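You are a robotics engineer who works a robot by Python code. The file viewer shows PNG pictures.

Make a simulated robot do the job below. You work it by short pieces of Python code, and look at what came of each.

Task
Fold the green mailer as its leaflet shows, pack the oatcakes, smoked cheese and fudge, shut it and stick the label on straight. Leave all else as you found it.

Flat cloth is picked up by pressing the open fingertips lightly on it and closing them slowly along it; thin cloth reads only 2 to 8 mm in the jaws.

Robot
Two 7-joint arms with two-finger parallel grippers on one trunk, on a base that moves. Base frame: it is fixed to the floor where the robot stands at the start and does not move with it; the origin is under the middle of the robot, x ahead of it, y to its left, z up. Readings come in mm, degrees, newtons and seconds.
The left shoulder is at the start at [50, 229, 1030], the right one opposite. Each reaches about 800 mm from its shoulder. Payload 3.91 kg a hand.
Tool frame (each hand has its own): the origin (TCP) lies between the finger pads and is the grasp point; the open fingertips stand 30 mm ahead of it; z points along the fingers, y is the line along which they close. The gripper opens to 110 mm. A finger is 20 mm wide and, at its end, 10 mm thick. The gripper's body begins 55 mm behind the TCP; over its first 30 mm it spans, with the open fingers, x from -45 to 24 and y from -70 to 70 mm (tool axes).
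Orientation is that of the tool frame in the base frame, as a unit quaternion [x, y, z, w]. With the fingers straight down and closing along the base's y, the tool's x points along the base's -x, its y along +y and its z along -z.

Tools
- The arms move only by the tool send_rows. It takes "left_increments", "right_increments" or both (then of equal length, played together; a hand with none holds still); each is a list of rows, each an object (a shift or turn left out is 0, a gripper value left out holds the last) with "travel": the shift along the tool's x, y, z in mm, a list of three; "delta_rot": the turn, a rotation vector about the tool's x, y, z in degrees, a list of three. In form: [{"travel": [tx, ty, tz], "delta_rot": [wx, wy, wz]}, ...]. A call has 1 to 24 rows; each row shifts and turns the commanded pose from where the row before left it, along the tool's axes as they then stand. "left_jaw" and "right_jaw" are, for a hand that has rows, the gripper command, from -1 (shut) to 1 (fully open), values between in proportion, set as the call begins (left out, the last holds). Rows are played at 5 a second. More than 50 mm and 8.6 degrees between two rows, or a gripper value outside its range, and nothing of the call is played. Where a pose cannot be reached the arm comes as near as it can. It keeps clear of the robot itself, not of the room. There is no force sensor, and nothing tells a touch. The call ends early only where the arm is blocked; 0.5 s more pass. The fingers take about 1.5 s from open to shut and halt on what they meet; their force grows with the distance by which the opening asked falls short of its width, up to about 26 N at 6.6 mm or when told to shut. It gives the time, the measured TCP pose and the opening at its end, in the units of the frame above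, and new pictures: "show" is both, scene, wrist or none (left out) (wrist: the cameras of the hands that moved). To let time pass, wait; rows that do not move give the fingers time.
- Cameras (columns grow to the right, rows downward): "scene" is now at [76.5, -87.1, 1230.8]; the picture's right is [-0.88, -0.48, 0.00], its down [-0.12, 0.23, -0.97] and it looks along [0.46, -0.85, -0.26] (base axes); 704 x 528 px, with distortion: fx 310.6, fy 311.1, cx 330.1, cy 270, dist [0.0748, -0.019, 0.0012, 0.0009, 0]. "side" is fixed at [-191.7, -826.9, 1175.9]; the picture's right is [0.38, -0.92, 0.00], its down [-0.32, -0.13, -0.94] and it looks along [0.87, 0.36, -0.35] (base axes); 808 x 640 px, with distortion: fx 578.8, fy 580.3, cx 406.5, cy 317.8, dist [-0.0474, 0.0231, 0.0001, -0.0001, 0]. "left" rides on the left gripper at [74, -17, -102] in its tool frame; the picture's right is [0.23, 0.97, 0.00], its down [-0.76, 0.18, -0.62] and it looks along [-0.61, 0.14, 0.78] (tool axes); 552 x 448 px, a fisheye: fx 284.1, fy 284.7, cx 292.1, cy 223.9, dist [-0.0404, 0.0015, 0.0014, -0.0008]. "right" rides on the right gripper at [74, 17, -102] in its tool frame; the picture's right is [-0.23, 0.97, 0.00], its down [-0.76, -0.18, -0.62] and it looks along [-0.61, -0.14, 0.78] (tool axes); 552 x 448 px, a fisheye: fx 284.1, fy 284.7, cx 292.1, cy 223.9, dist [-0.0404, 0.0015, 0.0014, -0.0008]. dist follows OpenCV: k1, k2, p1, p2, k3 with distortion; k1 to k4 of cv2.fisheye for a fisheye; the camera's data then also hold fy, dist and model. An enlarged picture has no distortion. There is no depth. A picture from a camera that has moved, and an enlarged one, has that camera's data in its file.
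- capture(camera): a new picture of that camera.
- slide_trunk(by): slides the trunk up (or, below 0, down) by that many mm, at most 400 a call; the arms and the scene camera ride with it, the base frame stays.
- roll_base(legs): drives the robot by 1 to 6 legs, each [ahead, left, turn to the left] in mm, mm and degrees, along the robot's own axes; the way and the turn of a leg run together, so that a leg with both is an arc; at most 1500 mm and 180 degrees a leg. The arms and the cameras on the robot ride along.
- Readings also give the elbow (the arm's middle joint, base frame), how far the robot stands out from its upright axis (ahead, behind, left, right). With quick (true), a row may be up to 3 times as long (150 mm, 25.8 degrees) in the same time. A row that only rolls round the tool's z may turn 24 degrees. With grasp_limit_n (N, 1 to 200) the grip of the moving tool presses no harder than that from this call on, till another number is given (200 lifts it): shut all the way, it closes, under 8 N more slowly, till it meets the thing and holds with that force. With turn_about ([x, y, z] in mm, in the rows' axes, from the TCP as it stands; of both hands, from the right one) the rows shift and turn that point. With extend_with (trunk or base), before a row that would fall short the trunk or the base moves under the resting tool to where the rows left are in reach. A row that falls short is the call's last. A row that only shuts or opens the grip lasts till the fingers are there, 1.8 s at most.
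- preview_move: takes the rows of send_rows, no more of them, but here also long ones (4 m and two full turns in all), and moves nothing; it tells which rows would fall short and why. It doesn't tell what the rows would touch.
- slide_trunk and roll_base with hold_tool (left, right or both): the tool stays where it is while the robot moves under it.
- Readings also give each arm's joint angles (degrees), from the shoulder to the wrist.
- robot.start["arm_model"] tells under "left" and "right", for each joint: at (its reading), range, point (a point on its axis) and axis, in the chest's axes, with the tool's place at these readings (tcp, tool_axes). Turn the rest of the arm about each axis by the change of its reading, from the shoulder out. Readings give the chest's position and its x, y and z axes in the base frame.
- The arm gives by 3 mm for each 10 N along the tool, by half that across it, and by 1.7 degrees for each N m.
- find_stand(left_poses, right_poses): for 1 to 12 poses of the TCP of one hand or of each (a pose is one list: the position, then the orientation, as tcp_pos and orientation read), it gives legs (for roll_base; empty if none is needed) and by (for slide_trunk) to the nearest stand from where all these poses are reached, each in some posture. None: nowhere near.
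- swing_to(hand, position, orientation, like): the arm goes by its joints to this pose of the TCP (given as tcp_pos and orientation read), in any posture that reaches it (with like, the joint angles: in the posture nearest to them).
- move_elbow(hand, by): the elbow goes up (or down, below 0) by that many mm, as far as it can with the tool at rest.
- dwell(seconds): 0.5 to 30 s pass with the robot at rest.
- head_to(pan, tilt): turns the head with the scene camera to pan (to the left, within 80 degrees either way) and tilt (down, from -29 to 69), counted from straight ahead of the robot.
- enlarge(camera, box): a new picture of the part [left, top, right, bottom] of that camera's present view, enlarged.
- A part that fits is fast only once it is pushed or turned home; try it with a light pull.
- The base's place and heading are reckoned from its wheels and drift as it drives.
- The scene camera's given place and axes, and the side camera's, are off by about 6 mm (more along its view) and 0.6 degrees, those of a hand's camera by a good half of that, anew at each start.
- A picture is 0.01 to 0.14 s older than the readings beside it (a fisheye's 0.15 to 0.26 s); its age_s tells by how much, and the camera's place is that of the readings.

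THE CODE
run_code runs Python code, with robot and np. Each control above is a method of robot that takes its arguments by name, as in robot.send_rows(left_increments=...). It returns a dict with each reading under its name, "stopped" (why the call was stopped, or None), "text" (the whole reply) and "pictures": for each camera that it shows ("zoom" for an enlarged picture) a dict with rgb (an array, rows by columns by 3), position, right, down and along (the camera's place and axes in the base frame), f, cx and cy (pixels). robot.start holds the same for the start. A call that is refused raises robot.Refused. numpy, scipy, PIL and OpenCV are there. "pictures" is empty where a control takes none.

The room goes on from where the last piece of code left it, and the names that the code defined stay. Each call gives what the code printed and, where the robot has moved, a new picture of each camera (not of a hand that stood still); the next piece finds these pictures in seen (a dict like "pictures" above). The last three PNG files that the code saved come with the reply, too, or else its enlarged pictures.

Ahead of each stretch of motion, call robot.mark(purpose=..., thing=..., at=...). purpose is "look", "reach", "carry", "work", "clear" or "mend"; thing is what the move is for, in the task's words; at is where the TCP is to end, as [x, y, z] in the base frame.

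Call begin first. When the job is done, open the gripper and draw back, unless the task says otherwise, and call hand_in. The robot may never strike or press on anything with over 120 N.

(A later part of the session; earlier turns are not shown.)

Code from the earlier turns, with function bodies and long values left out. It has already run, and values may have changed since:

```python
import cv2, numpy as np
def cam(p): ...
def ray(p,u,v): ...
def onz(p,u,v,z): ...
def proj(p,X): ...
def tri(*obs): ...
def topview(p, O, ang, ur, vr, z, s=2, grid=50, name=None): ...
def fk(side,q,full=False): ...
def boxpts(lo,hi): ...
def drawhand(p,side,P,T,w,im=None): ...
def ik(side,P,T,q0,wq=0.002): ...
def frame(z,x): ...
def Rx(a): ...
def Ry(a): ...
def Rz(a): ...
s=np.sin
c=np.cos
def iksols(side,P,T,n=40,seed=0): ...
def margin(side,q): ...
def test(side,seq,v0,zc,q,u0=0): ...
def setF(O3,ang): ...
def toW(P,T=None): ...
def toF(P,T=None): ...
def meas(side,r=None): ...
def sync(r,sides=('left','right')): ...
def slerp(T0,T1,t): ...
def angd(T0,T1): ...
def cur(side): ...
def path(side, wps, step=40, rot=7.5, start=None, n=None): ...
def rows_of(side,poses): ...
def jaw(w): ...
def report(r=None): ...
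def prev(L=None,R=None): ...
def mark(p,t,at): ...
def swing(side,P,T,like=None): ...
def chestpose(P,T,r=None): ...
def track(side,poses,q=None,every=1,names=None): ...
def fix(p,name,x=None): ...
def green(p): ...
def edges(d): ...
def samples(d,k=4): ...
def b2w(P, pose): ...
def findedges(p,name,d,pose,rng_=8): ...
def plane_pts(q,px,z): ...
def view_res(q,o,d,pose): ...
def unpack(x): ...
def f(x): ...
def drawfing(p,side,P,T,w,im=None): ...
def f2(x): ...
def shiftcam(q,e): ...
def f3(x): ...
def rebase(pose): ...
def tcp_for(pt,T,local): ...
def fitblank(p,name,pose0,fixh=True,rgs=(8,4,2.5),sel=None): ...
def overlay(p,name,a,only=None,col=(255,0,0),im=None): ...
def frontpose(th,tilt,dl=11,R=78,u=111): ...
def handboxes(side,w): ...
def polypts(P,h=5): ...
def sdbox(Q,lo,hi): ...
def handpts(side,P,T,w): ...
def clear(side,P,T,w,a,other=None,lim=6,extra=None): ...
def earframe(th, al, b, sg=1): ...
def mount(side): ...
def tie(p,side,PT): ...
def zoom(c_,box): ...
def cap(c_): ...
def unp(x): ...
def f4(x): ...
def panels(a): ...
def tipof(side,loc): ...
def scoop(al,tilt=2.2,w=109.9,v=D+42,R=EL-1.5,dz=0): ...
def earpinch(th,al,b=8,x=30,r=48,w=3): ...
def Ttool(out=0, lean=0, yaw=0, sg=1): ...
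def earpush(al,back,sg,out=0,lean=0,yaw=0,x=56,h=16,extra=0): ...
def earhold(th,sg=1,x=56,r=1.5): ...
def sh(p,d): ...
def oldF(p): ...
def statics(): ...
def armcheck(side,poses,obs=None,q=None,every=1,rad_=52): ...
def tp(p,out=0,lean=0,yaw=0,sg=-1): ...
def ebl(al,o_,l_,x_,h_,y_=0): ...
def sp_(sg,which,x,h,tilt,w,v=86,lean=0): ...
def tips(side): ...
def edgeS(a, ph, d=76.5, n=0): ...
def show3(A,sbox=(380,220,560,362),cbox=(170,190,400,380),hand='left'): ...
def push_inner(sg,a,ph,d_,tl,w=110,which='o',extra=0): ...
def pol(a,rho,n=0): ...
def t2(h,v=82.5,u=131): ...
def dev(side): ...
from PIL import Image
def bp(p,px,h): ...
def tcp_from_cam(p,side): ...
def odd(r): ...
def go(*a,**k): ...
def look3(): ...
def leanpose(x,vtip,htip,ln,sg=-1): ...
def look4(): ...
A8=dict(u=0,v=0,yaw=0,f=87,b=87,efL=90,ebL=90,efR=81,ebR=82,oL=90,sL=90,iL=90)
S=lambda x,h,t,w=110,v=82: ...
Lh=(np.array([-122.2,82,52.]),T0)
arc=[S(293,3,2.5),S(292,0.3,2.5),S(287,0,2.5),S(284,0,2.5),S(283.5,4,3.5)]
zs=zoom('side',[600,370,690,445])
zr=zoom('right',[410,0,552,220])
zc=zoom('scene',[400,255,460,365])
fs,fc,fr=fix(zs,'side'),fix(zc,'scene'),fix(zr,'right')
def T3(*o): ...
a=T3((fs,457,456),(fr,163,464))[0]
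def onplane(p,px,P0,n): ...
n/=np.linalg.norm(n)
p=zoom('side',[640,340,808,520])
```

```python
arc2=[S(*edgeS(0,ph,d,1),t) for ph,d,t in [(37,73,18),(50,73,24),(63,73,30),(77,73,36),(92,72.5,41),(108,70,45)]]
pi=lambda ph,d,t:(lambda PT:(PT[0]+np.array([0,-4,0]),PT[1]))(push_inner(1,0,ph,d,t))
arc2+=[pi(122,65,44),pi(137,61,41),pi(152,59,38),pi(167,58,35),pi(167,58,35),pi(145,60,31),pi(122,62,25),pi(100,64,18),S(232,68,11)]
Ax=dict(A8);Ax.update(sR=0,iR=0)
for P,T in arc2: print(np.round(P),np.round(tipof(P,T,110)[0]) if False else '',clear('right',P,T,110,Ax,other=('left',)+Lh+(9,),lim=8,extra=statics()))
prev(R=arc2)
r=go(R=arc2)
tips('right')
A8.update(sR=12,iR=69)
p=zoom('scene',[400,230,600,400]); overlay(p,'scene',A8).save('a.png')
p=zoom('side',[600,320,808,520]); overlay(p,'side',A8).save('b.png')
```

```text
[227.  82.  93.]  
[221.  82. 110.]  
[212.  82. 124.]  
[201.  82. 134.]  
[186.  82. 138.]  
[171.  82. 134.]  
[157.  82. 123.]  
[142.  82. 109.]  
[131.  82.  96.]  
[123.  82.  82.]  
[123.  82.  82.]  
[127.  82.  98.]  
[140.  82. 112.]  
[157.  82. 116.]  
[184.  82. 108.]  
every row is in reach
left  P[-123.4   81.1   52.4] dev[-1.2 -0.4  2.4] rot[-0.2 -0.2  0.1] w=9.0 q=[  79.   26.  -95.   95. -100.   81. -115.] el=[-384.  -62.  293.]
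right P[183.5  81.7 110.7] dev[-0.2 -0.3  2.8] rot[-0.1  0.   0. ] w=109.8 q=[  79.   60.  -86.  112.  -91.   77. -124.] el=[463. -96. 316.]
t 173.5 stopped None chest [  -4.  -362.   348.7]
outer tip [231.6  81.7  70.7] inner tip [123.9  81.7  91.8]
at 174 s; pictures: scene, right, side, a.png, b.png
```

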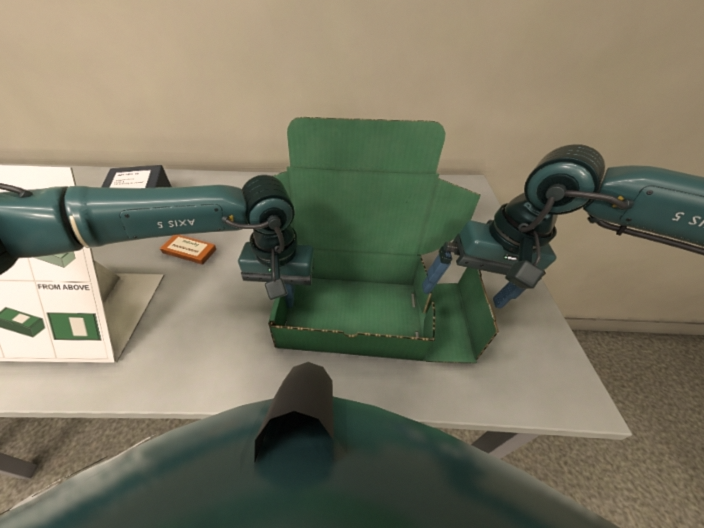

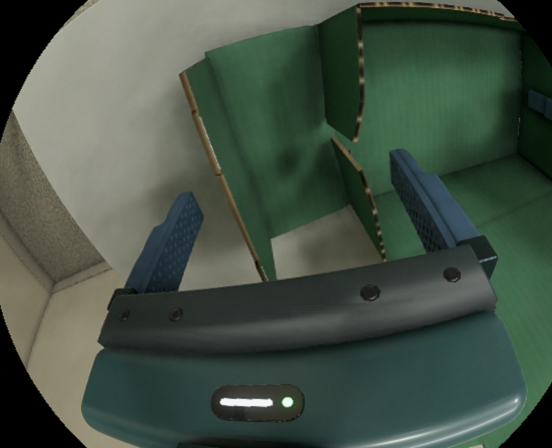

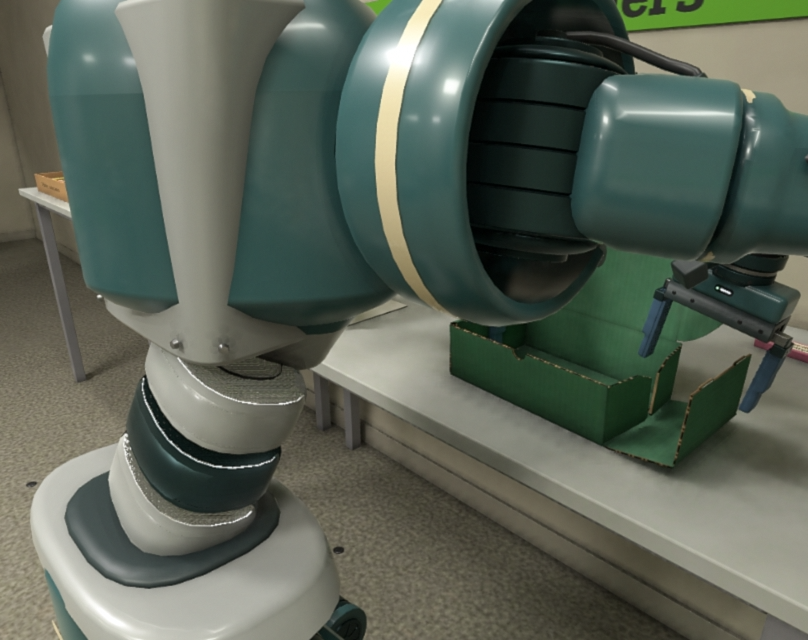

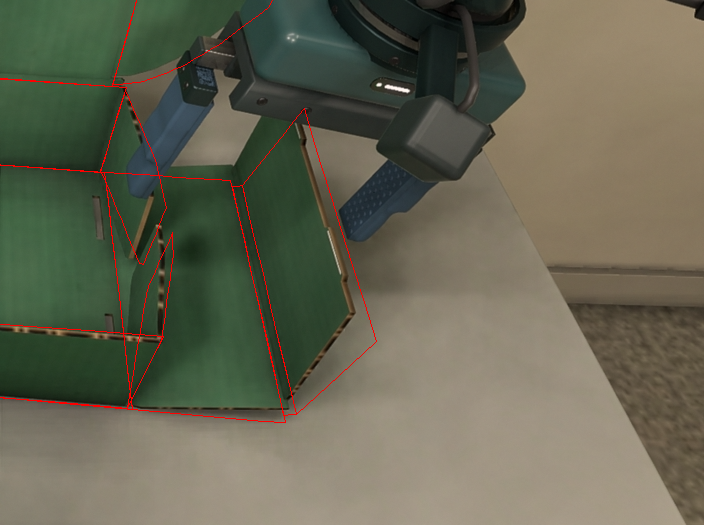

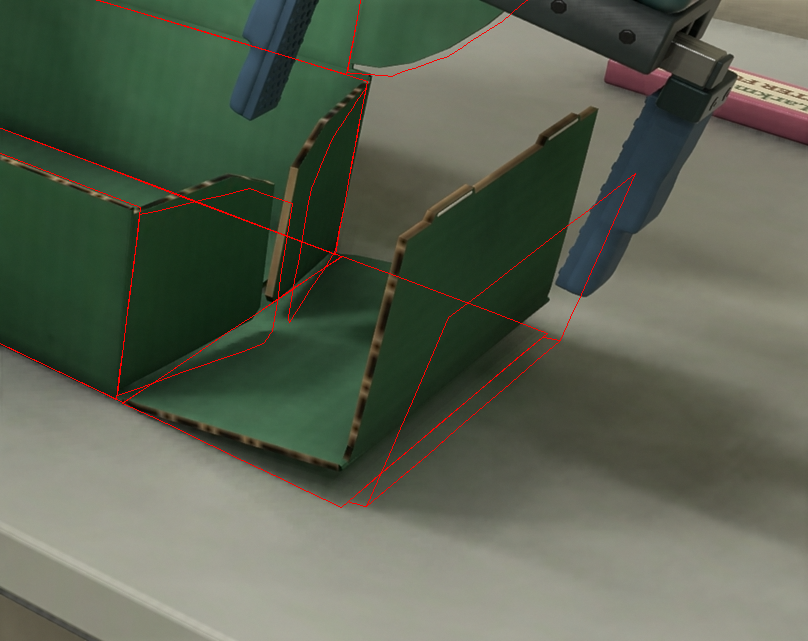

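```python
A8.update(oR=11,sR=10,iR=70,efR=82,ebR=83)
p=zoom('side',[600,320,808,520]); overlay(p,'side',A8).save('c.png')
app=[S(235,58,19),S(234,46,27),S(227,33,35),S(215,20,41),S(204.5,10,42)]
def tipang(th,rho): return (125.2+rho*c(th),2.3+rho*s(th))
print(c(60),s(30))
raise_=[S(*tipang(th,rho),42) for th,rho in [(12,79.5),(22,79),(34,78.5),(47,78),(60,77),(70,76.5),(77,76)]]
for P,T in app: print(np.round(P),clear('right',P,T,110,A8,other=('left',)+Lh+(9,),lim=8,extra=statics()))
for (P,T),a in zip(raise_,[17,26,37,49,61,71,78]):
    Ax=dict(A8);Ax.update(oR=a,efR=88,ebR=88); print(np.round(P),clear('right',P,T,110,Ax,other=('left',)+Lh+(9,),lim=8))
prev(R=app+raise_)
```

```text
-0.9524129804151563 -0.9880316240928618
[193.  82. 104.] 
[199.  82.  98.] 
[199.  82.  89.] 
[193.  82.  79.] f-/sR:4 f-/iR:4
[184.  82.  69.] f-/oR:4 f-/sR:1 f-/iR:1 f-/table:2.5
[171.  82.  19.] f+/efR:-5 F+/efR:-4 f+/ebR:-5 F+/ebR:-4 rail/iR:-14 body/iR:-3 conn/iR:-12 f-/table:-47.8 F-/table:-28.2
[25. 82. 61.] f-/base:-6 rail/efR:-5 body/efR:6 rail/ebR:-5 body/ebR:6 f-/table:-5.9
[ 38.  82. 103.] 
[27. 82. 71.] f-/base:2 rail/efR:-1 rail/ebR:-0 body/iR:-4 neck/iR:3 f-/table:4.4
[31. 82. 38.] f-/base:0 F-/base:-8 F-/efR:4 rail/efR:-10 body/efR:-7 F-/ebR:4 rail/ebR:-10 body/ebR:-7 conn/ebR:4 body/iR:2 neck/iR:-7 cam/iR:-9 f-/table:-28.7 F-/table:-9.0
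[153.  82. 121.] 
[102.  82. 137.] f-/efR:6 f-/ebR:6 f-/oR:1 f-/sR:-3 f-/iR:-6
every row is in reach
at 174 s; pictures: scene, side, c.png
```

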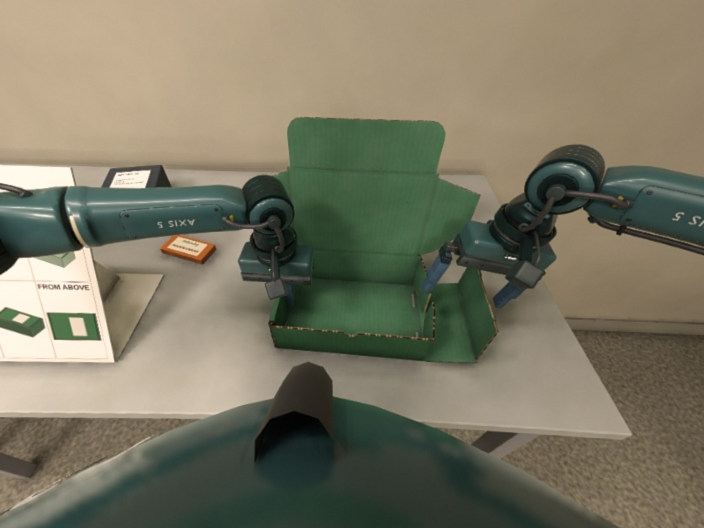

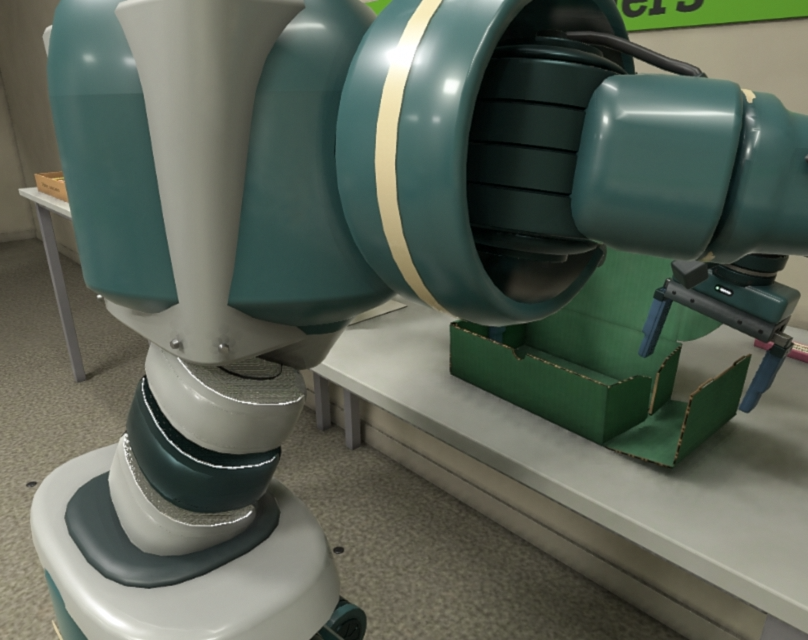

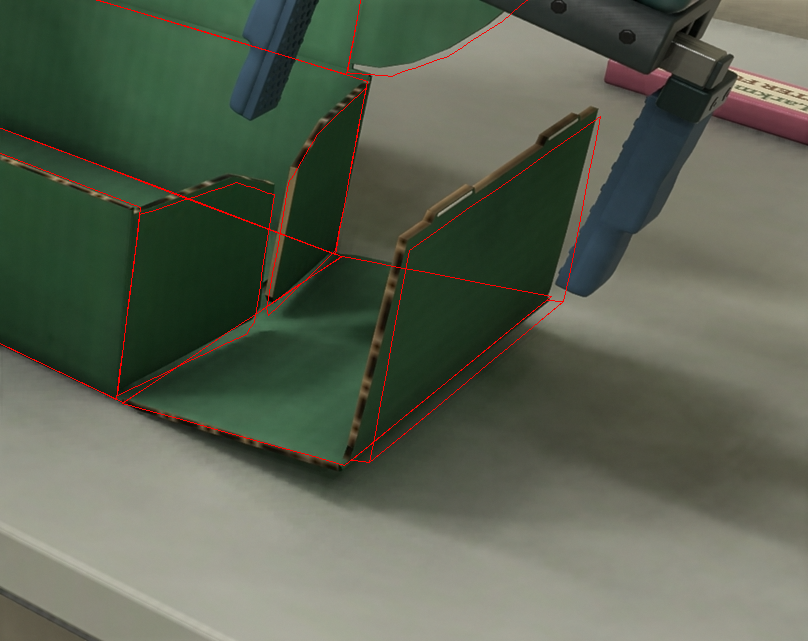

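```python
def tipang(th,rho): return (125.2+rho*np.cos(np.radians(th)),2.3+rho*np.sin(np.radians(th)))
A8.update(oR=11,sR=40,iR=40)
app=[S(234,57,19),S(232,45,27),S(224,32,35),S(211,19,41),S(201,10,42)]
raise_=[S(*tipang(th,rho),42) for th,rho in [(12,75.5),(22,75.5),(34,75.5),(47,75.5),(60,75),(70,74.5),(77,74)]]
bad=False
for P,T in app: print(np.round(P),clear('right',P,T,110,A8,other=('left',)+Lh+(9,),lim=8,extra=statics()))
for (P,T),a in zip(raise_,[17,26,37,49,61,71,78]):
    Ax=dict(A8);Ax.update(oR=a,efR=88,ebR=88); print(np.round(P),clear('right',P,T,110,Ax,other=('left',)+Lh+(9,),lim=8))
prev(R=app+raise_)
```

```text
[192.  82. 103.] 
[197.  82.  97.] 
[196.  82.  88.] 
[189.  82.  78.] f-/oR:6 f-/sR:3 f-/iR:3
[180.  82.  69.] f-/oR:1 f-/sR:1 f-/iR:2 f-/table:2.5
[178.  82.  77.] f-/oR:2 f-/sR:2 f-/iR:3
[174.  82.  90.] f-/oR:2 f-/sR:2 f-/iR:3
[167.  82. 104.] f-/oR:1 f-/sR:1 f-/iR:4
[156.  82. 117.] f-/oR:1 f-/sR:1 f-/iR:5
[142.  82. 126.] f-/oR:-0 f-/sR:1 f-/iR:6
[130.  82. 131.] f-/oR:0 f-/sR:2 f-/iR:7
[121.  82. 133.] f-/oR:-0 f-/sR:3
every row is in reach
at 174 s; pictures: scene, side
```

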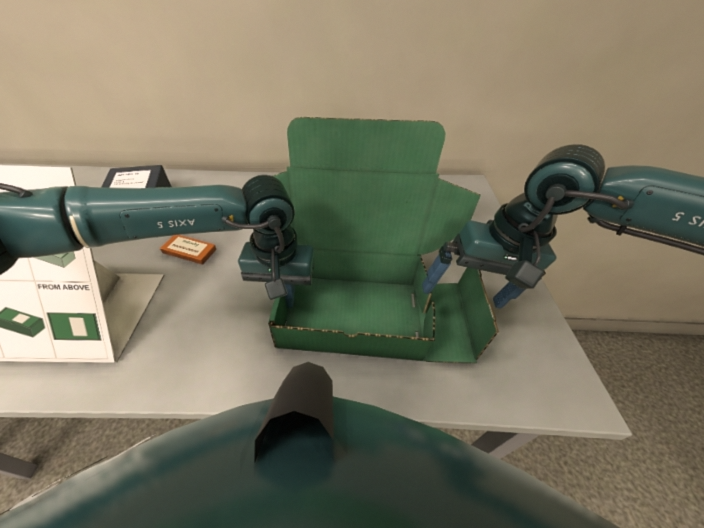

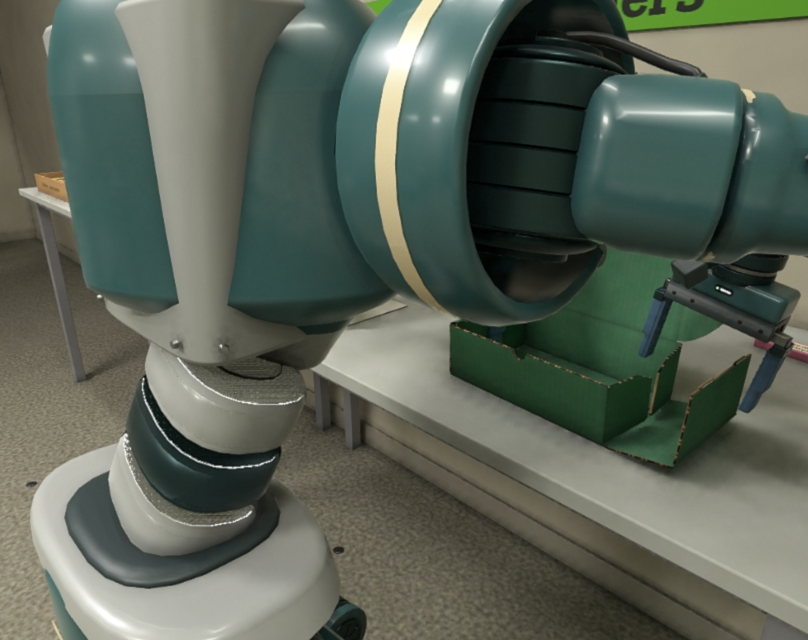

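```python
mark('work','mailer: raise right side wall',raise_[-1][0])
r=go(R=app+raise_)
tips('right')
A8.update(oR=78,sR=40,iR=40,efR=88,ebR=88)
p=zoom('scene',[330,220,530,380]); overlay(p,'scene',A8).save('a.png')
p=zoom('side',[540,300,740,460]); overlay(p,'side',A8).save('b.png')
```

```text
left  P[-123.4   81.    52.4] dev[-1.2 -0.5  2.4] rot[-0.2 -0.2  0.1] w=9.0 q=[  79.   26.  -95.   95. -101.   81. -116.] el=[-383.  -65.  292.]
right P[121.1  82.5 134.9] dev[0.  0.5 1.4] rot[-0.3 -0.6 -0.1] w=109.8 q=[  70.   63.  -80.  110.  -71.   55. -138.] el=[ 473. -117.  299.]
t 176.5 stopped None chest [  -4.4 -360.6  350.7]
outer tip [142.4  82.2  76.1] inner tip [ 60.1  82.6 148.7]
at 177 s; pictures: scene, right, side, a.png, b.png
```

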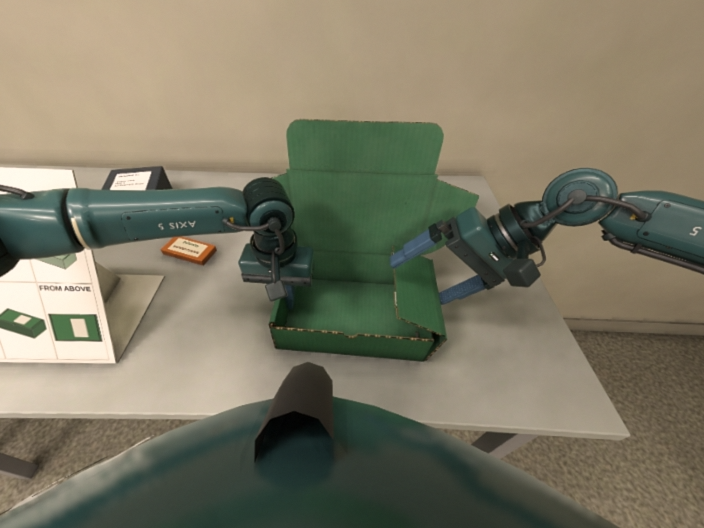

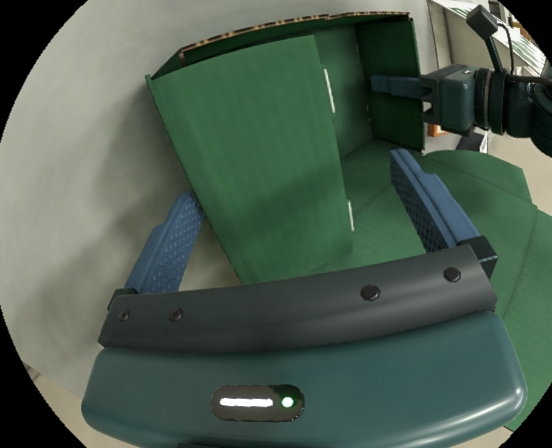

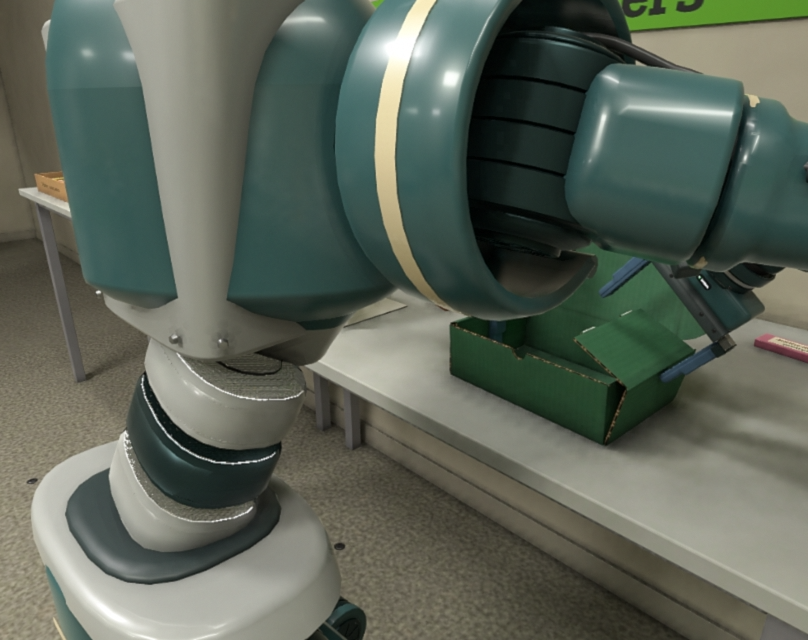

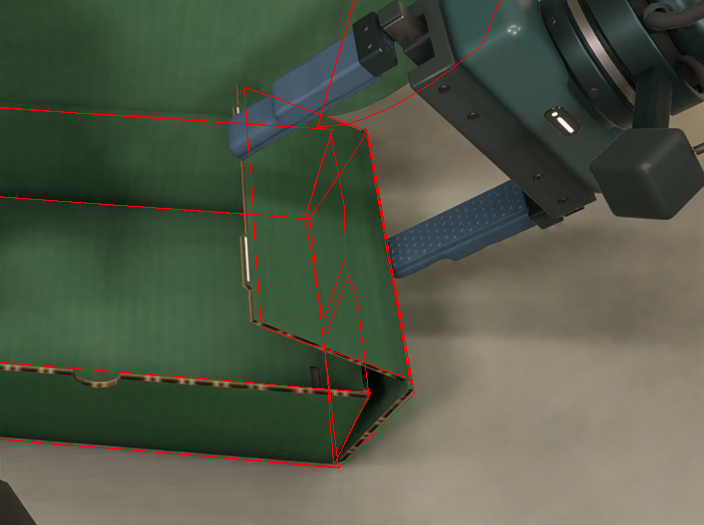

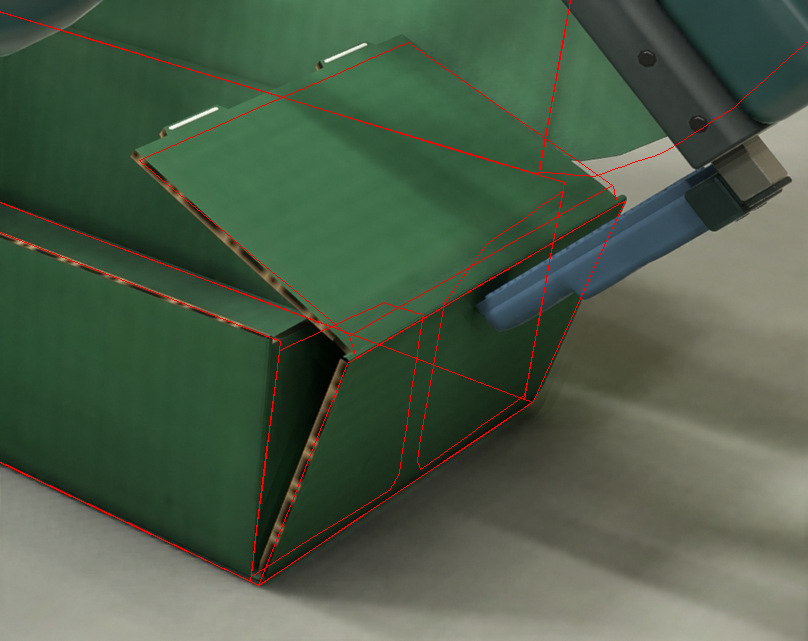

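```python
mark('work','mailer: fold right inner wall over into its slots',S(126,18,0,9)[0])
B=[S(138.5,73,40,82),S(135,69,35,67),S(131.8,65,29,58),S(130,62,22,58),S(128.8,59,15,58),S(128.5,56,9,58),S(130,53,6,58)]
r=go(R=B,rw=58)
tips('right')
A8.update(u=-1,oR=86,sR=80,iR=35,efR=89,ebR=89)
p=zoom('scene',[330,220,530,380]); overlay(p,'scene',A8).save('a.png')
p=zoom('side',[590,360,650,408]); Image.fromarray(p['rgb']).save('b.png')
```

```text
left  P[-123.4   81.    52.4] dev[-1.2 -0.5  2.4] rot[-0.4  0.   0. ] w=9.0 q=[  79.   26.  -95.   94. -101.   81. -116.] el=[-383.  -65.  292.]
right P[103.2  81.3  88.1] dev[-1.1 -0.7  2.2] rot[ 0.   0.  -0.1] w=58.2 q=[  81.   44.  -93.  108.  -97.   78. -110.] el=[397. -39. 314.]
t 178.5 stopped None chest [  -4.6 -360.8  350.6]
outer tip [129.   81.2  55.2] inner tip [71.1 81.3 61.3]
at 179 s; pictures: scene, right, side, a.png, b.png
```

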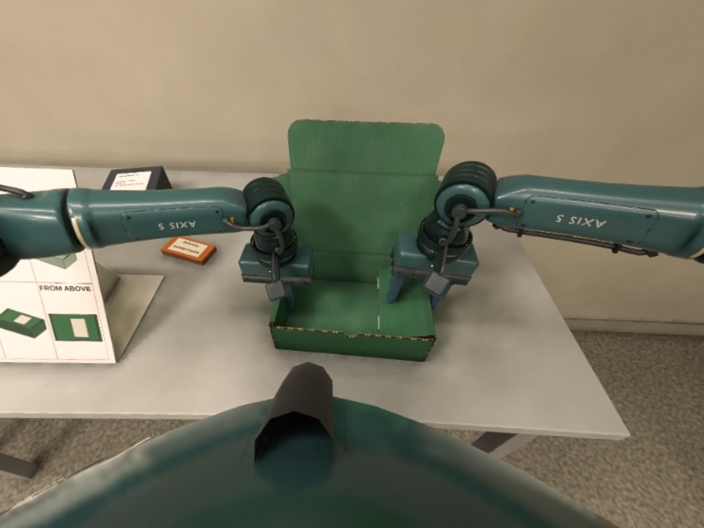

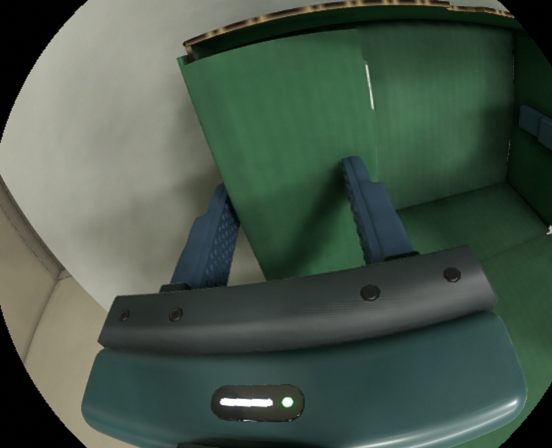

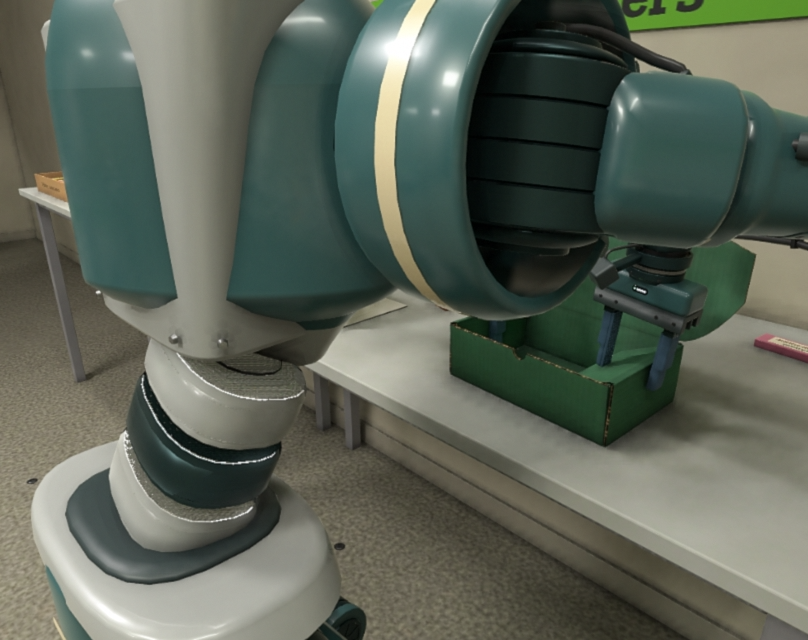

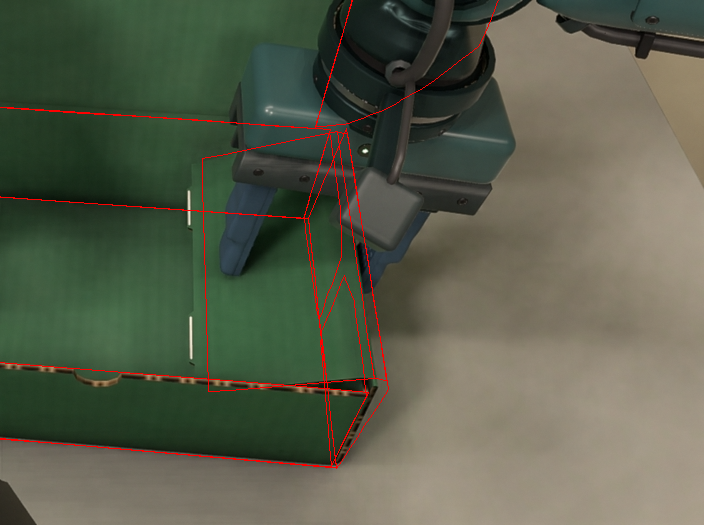

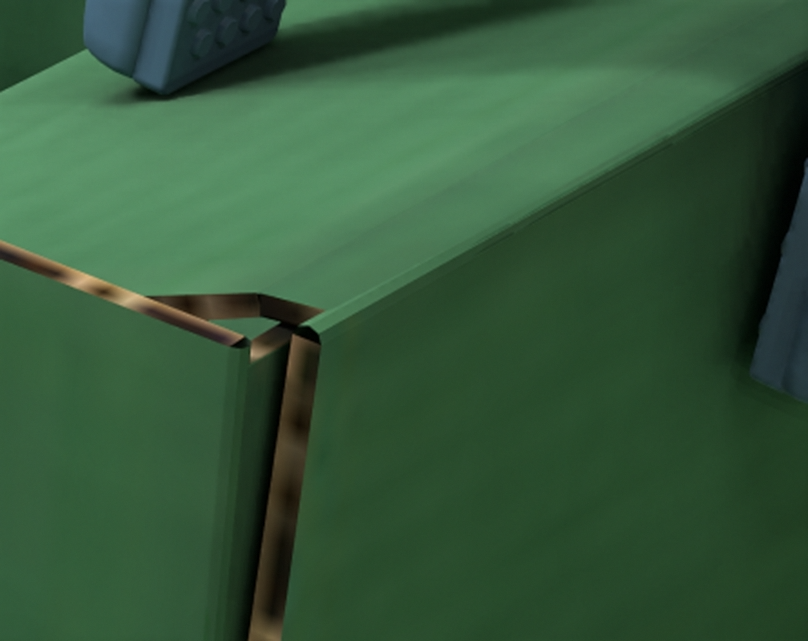

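```python
steps=[(51,[(131,47,5),(132.5,42,4)]),(40,[(130,34,3),(132,27,2)]),(30,[(129,21,1),(130.5,19,0)])]
for w,ps in steps:
    r=go(R=[S(x,h,t,w) for x,h,t in ps],rw=w)
    tips('right')
    if np.linalg.norm(dev('right'))>6 or r['stopped']: break
def lookR():
    p=zoom('side',[590,360,650,408]); Image.fromarray(p['rgb']).save('a.png')
    p=zoom('right',[150,10,340,280]); Image.fromarray(p['rgb']).save('b.png')
lookR()
```

```text
left  P[-123.    80.8   52.4] dev[-0.8 -0.7  2.4] rot[-0.3 -0.2  0.1] w=9.0 q=[  79.   26.  -95.   94. -101.   81. -116.] el=[-379.  -62.  293.]
right P[107.7  80.5  77.1] dev[-1.5 -1.5  3.4] rot[-0.2  0.3  0. ] w=51.6 q=[  80.   43.  -94.  107.  -98.   78. -110.] el=[393. -36. 310.]
t 179.4 stopped None chest [  -4.5 -360.7  350.6]
outer tip [131.2  80.4  45.2] inner tip [79.7 80.4 49.1]
left  P[-122.9   80.9   52.4] dev[-0.7 -0.6  2.4] rot[-0.3 -0.2  0.1] w=9.0 q=[  79.   26.  -95.   95. -101.   81. -116.] el=[-379.  -62.  293.]
right P[111.   80.8  59.8] dev[-2.1 -1.2  2.1] rot[ 0.2  0.1 -0.2] w=40.8 q=[  79.   42.  -95.  106. -101.   78. -109.] el=[391. -37. 301.]
t 180.2 stopped None chest [  -4.5 -360.7  350.6]
outer tip [130.3  80.8  29.1] inner tip [89.5 81.  30.6]
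left  P[-122.8   80.8   52.4] dev[-0.6 -0.7  2.4] rot[-0.3 -0.2  0. ] w=9.0 q=[  79.   26.  -95.   95. -101.   81. -116.] el=[-379.  -62.  293.]
right P[115.   81.   50.9] dev[-0.5 -1.   1.9] rot[-0.   0.1 -0.1] w=30.1 q=[  79.   41.  -96.  106. -102.   79. -109.] el=[387. -32. 302.]
t 180.9 stopped None chest [  -4.6 -360.7  350.6]
outer tip [130.   80.9  20.9] inner tip [99.9 81.  20.9]
at 181 s; pictures: scene, right, side, a.png, b.png
```

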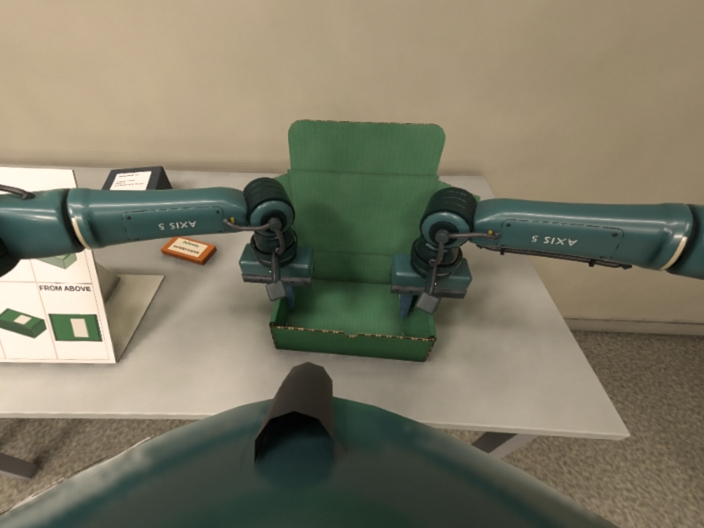

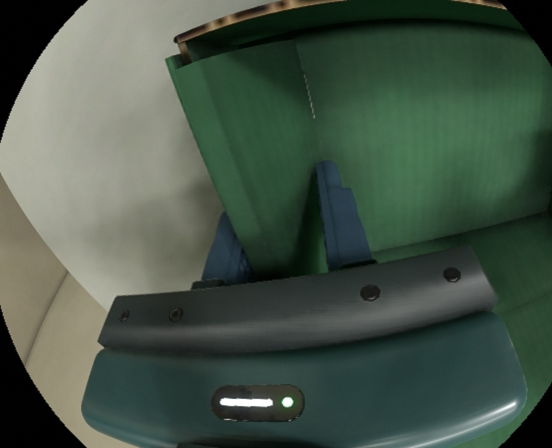

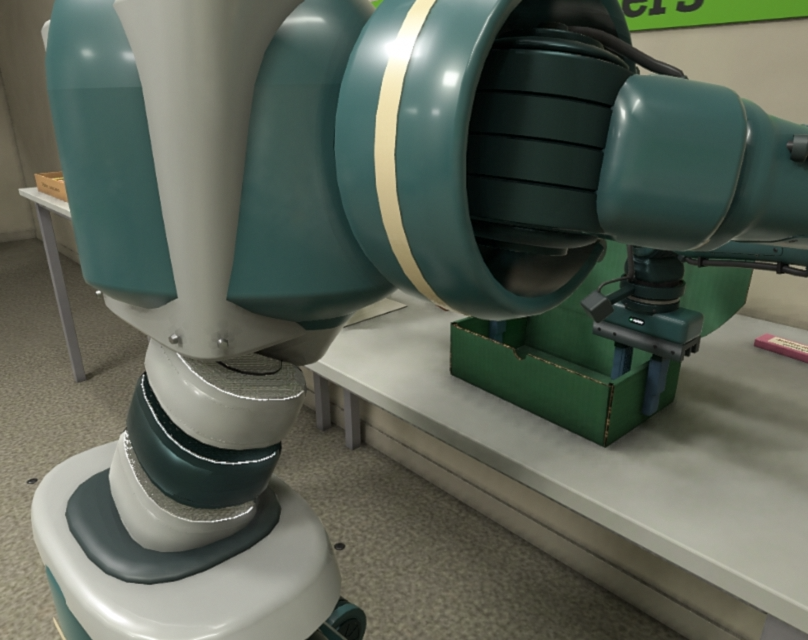

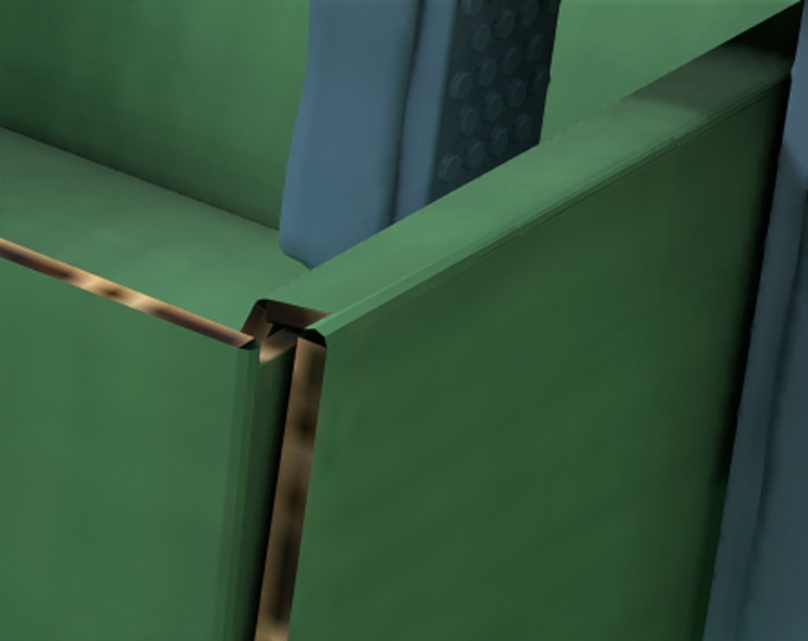

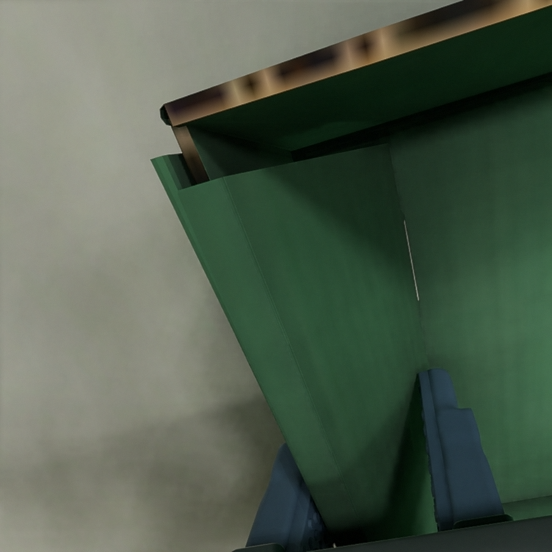

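```python
r=go(R=[S(128,19.5,0,19),S(129.5,20,0,19)],rw=19)
tips('right')
TR0=S(126,18,0,9)[1]
r=go(R=[(np.array([121.6,82,50.]),TR0)]*3,rw=0)
tips('right')
lookR()
```

```text
left  P[-120.7   81.7   51.9] dev[1.5 0.2 1.9] rot[-0.3 -0.4  0.1] w=9.0 q=[  79.   26.  -95.   94. -101.   81. -115.] el=[-379.  -62.  293.]
right P[116.5  80.4  52.9] dev[-3.5 -1.6  2.9] rot[-0.1  0.9  0. ] w=25.2 q=[  79.   42.  -96.  106. -102.   78. -110.] el=[390. -37. 304.]
t 181.8 stopped None chest [  -4.4 -360.6  350.6]
outer tip [128.7  80.3  22.7] inner tip [103.5  80.3  23.1]
left  P[-120.2   81.6   51.9] dev[2.  0.1 1.9] rot[-0.3 -0.4  0.1] w=9.0 q=[  79.   26.  -95.   94. -101.   81. -115.] el=[-381.  -63.  295.]
right P[119.2  81.   52.1] dev[-2.4 -1.   2.1] rot[-0.   1.2  0. ] w=22.4 q=[  79.   43.  -96.  106. -101.   78. -110.] el=[393. -37. 301.]
t 183.0 stopped None chest [  -4.4 -360.7  350.6]
outer tip [129.8  81.   21.9] inner tip [107.4  81.   22.3]
at 183 s; pictures: scene, right, side, a.png, b.png
```

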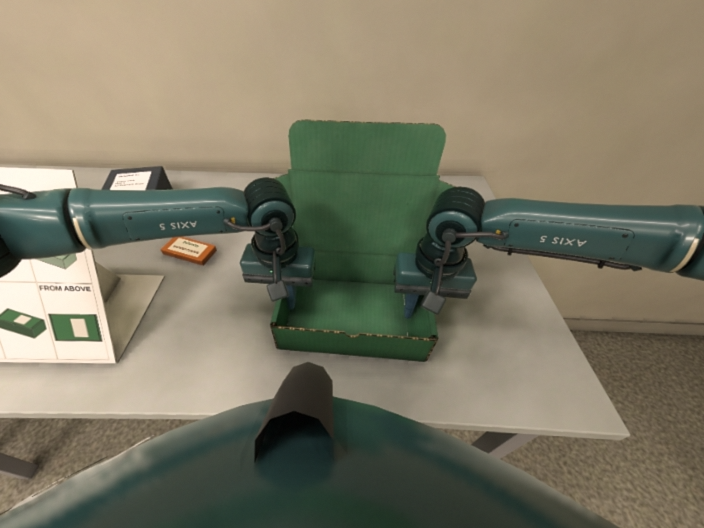

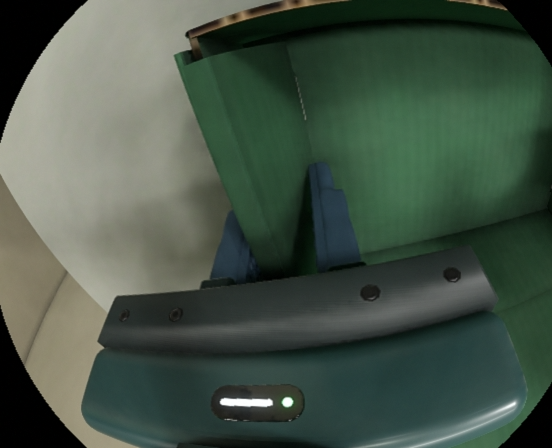

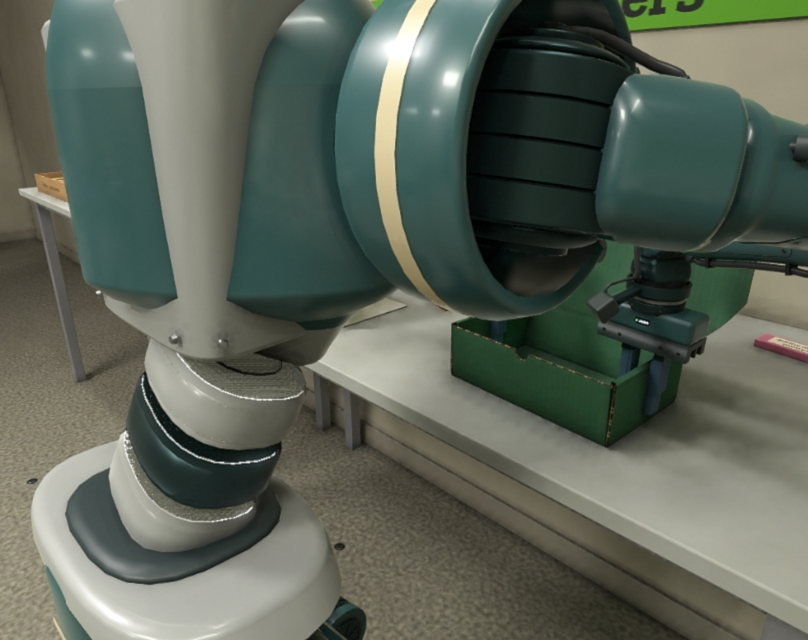

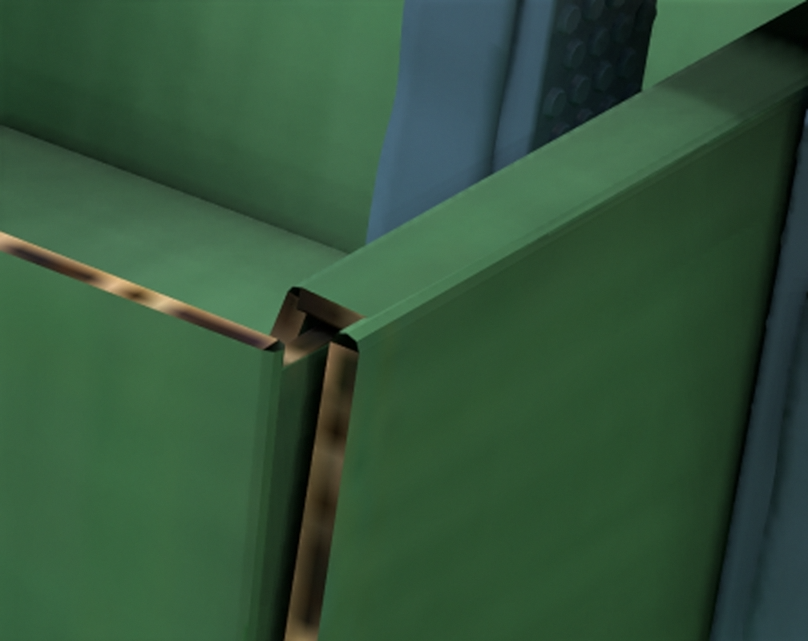

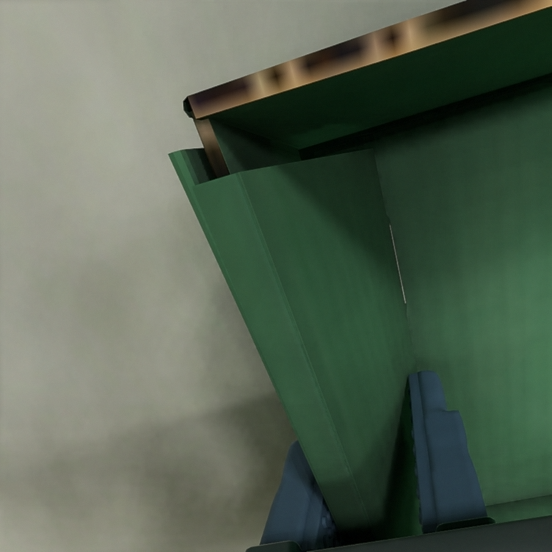

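```python
mark('work','mailer: press right inner wall out against the ears',[125,82,50])
r=go(R=[(np.array([x,82,50.]),TR0) for x in (125,128.5,132,132,132)])
tips('right')
lookR()
```

```text
left  P[-118.    81.1   51.6] dev[ 4.2 -0.4  1.6] rot[-0.3 -0.3  0.1] w=9.0 q=[  79.   26.  -95.   94. -101.   81. -115.] el=[-379.  -61.  296.]
right P[127.2  81.2  52.5] dev[-4.8 -0.8  2.5] rot[-0.   0.7  0.1] w=9.8 q=[  79.   44.  -96.  106. -101.   79. -111.] el=[398. -39. 304.]
t 184.6 stopped None chest [  -4.3 -360.7  350.6]
outer tip [131.7  81.2  22.4] inner tip [121.9  81.2  22.6]
at 185 s; pictures: scene, right, side, a.png, b.png
```

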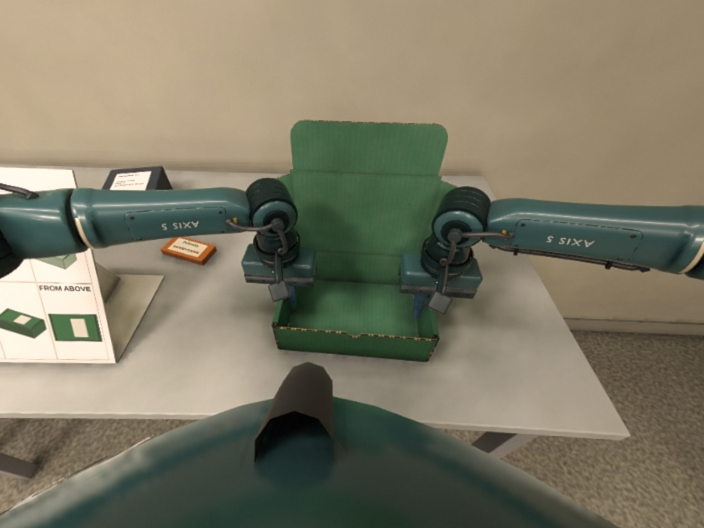

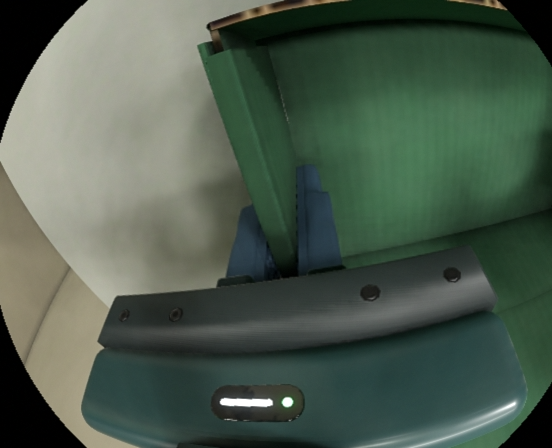

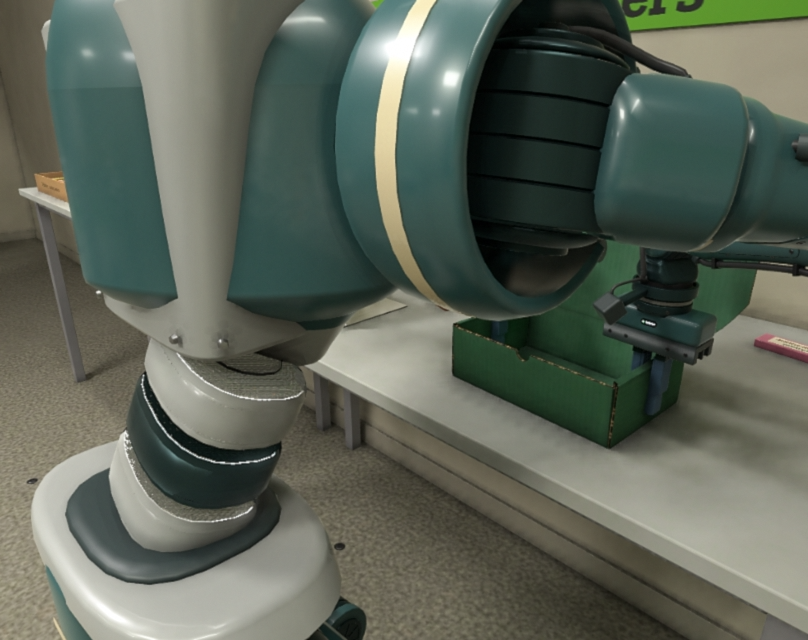

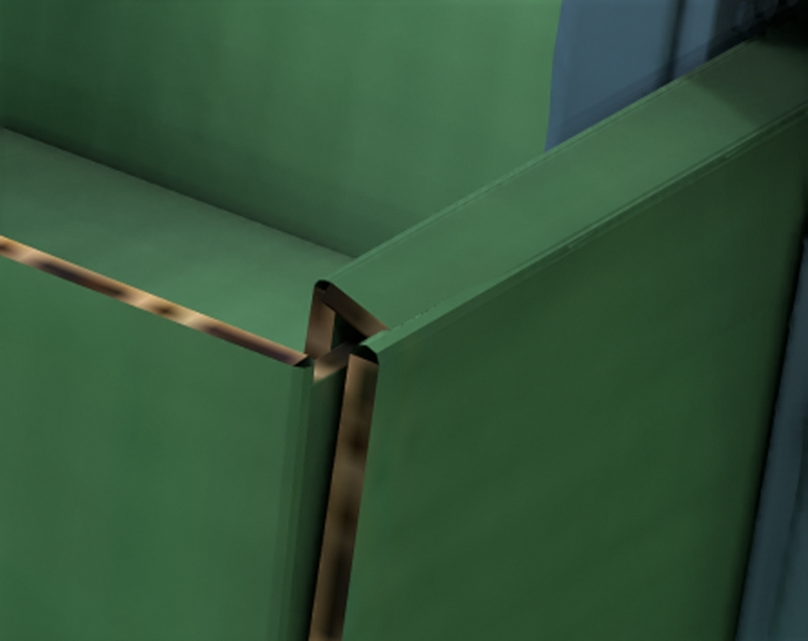

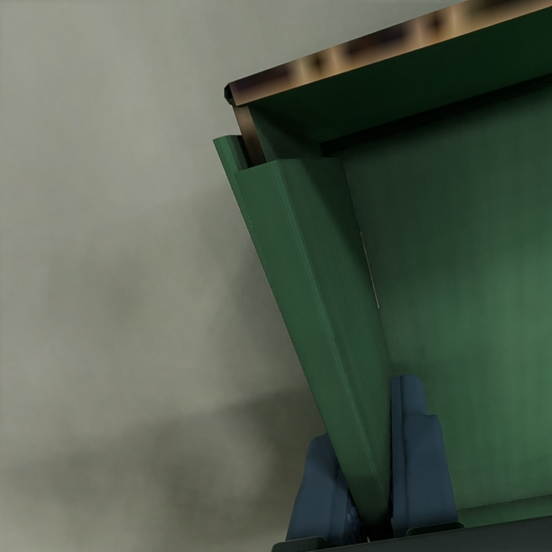

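```python
mark('work','mailer: press top of right inner wall down into its slots',leanpose(122.6,82,12,21,sg=1)[0])
r=go(R=[(np.array([x,82,50.5]),TR0) for x in (127,122.8)])
X=122.6
lp=lambda h,ln: leanpose(X,82,h,ln,sg=1)
r=go(R=[lp(20,7),lp(19,14),lp(17,21),lp(11,21),lp(6,21),lp(3,21),lp(3,21)],rw=11)
tips('right')
def lookR2():
    p=zoom('side',[590,360,650,408]); Image.fromarray(p['rgb']).save('a.png')
    p=zoom('right',[130,100,320,300]); Image.fromarray(p['rgb']).save('b.png')
lookR2()
```

```text
left  P[-120.8   80.8   52.4] dev[ 1.4 -0.7  2.4] rot[-0.3 -0.3  0.1] w=9.0 q=[  79.   26.  -95.   94. -101.   81. -115.] el=[-380.  -65.  293.]
right P[122.9  82.6  52.5] dev[0.1 0.6 2. ] rot[-0.  -0.4  0.3] w=9.0 q=[  79.   43.  -96.  106. -102.   80. -110.] el=[390. -37. 302.]
t 185.4 stopped None chest [  -4.2 -360.8  350.7]
left  P[-122.2   81.6   53.3] dev[-0.   0.1  3.3] rot[-0.3 -0.2 -0.2] w=8.9 q=[  79.   26.  -95.   94. -101.   81. -116.] el=[-380.  -65.  293.]
right P[121.8  71.   39.2] dev[-0.8 -0.3  8.2] rot[-0.1 -0.1  0. ] w=11.9 q=[  76.   46. -101.  120. -131.   75.  -92.] el=[409. -50. 291.]
t 187.0 stopped None chest [  -3.7 -361.8  351.9]
outer tip [127.9  81.6  11.2] inner tip [116.   81.6  11.2]
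at 187 s; pictures: scene, right, left, side, a.png, b.png
```

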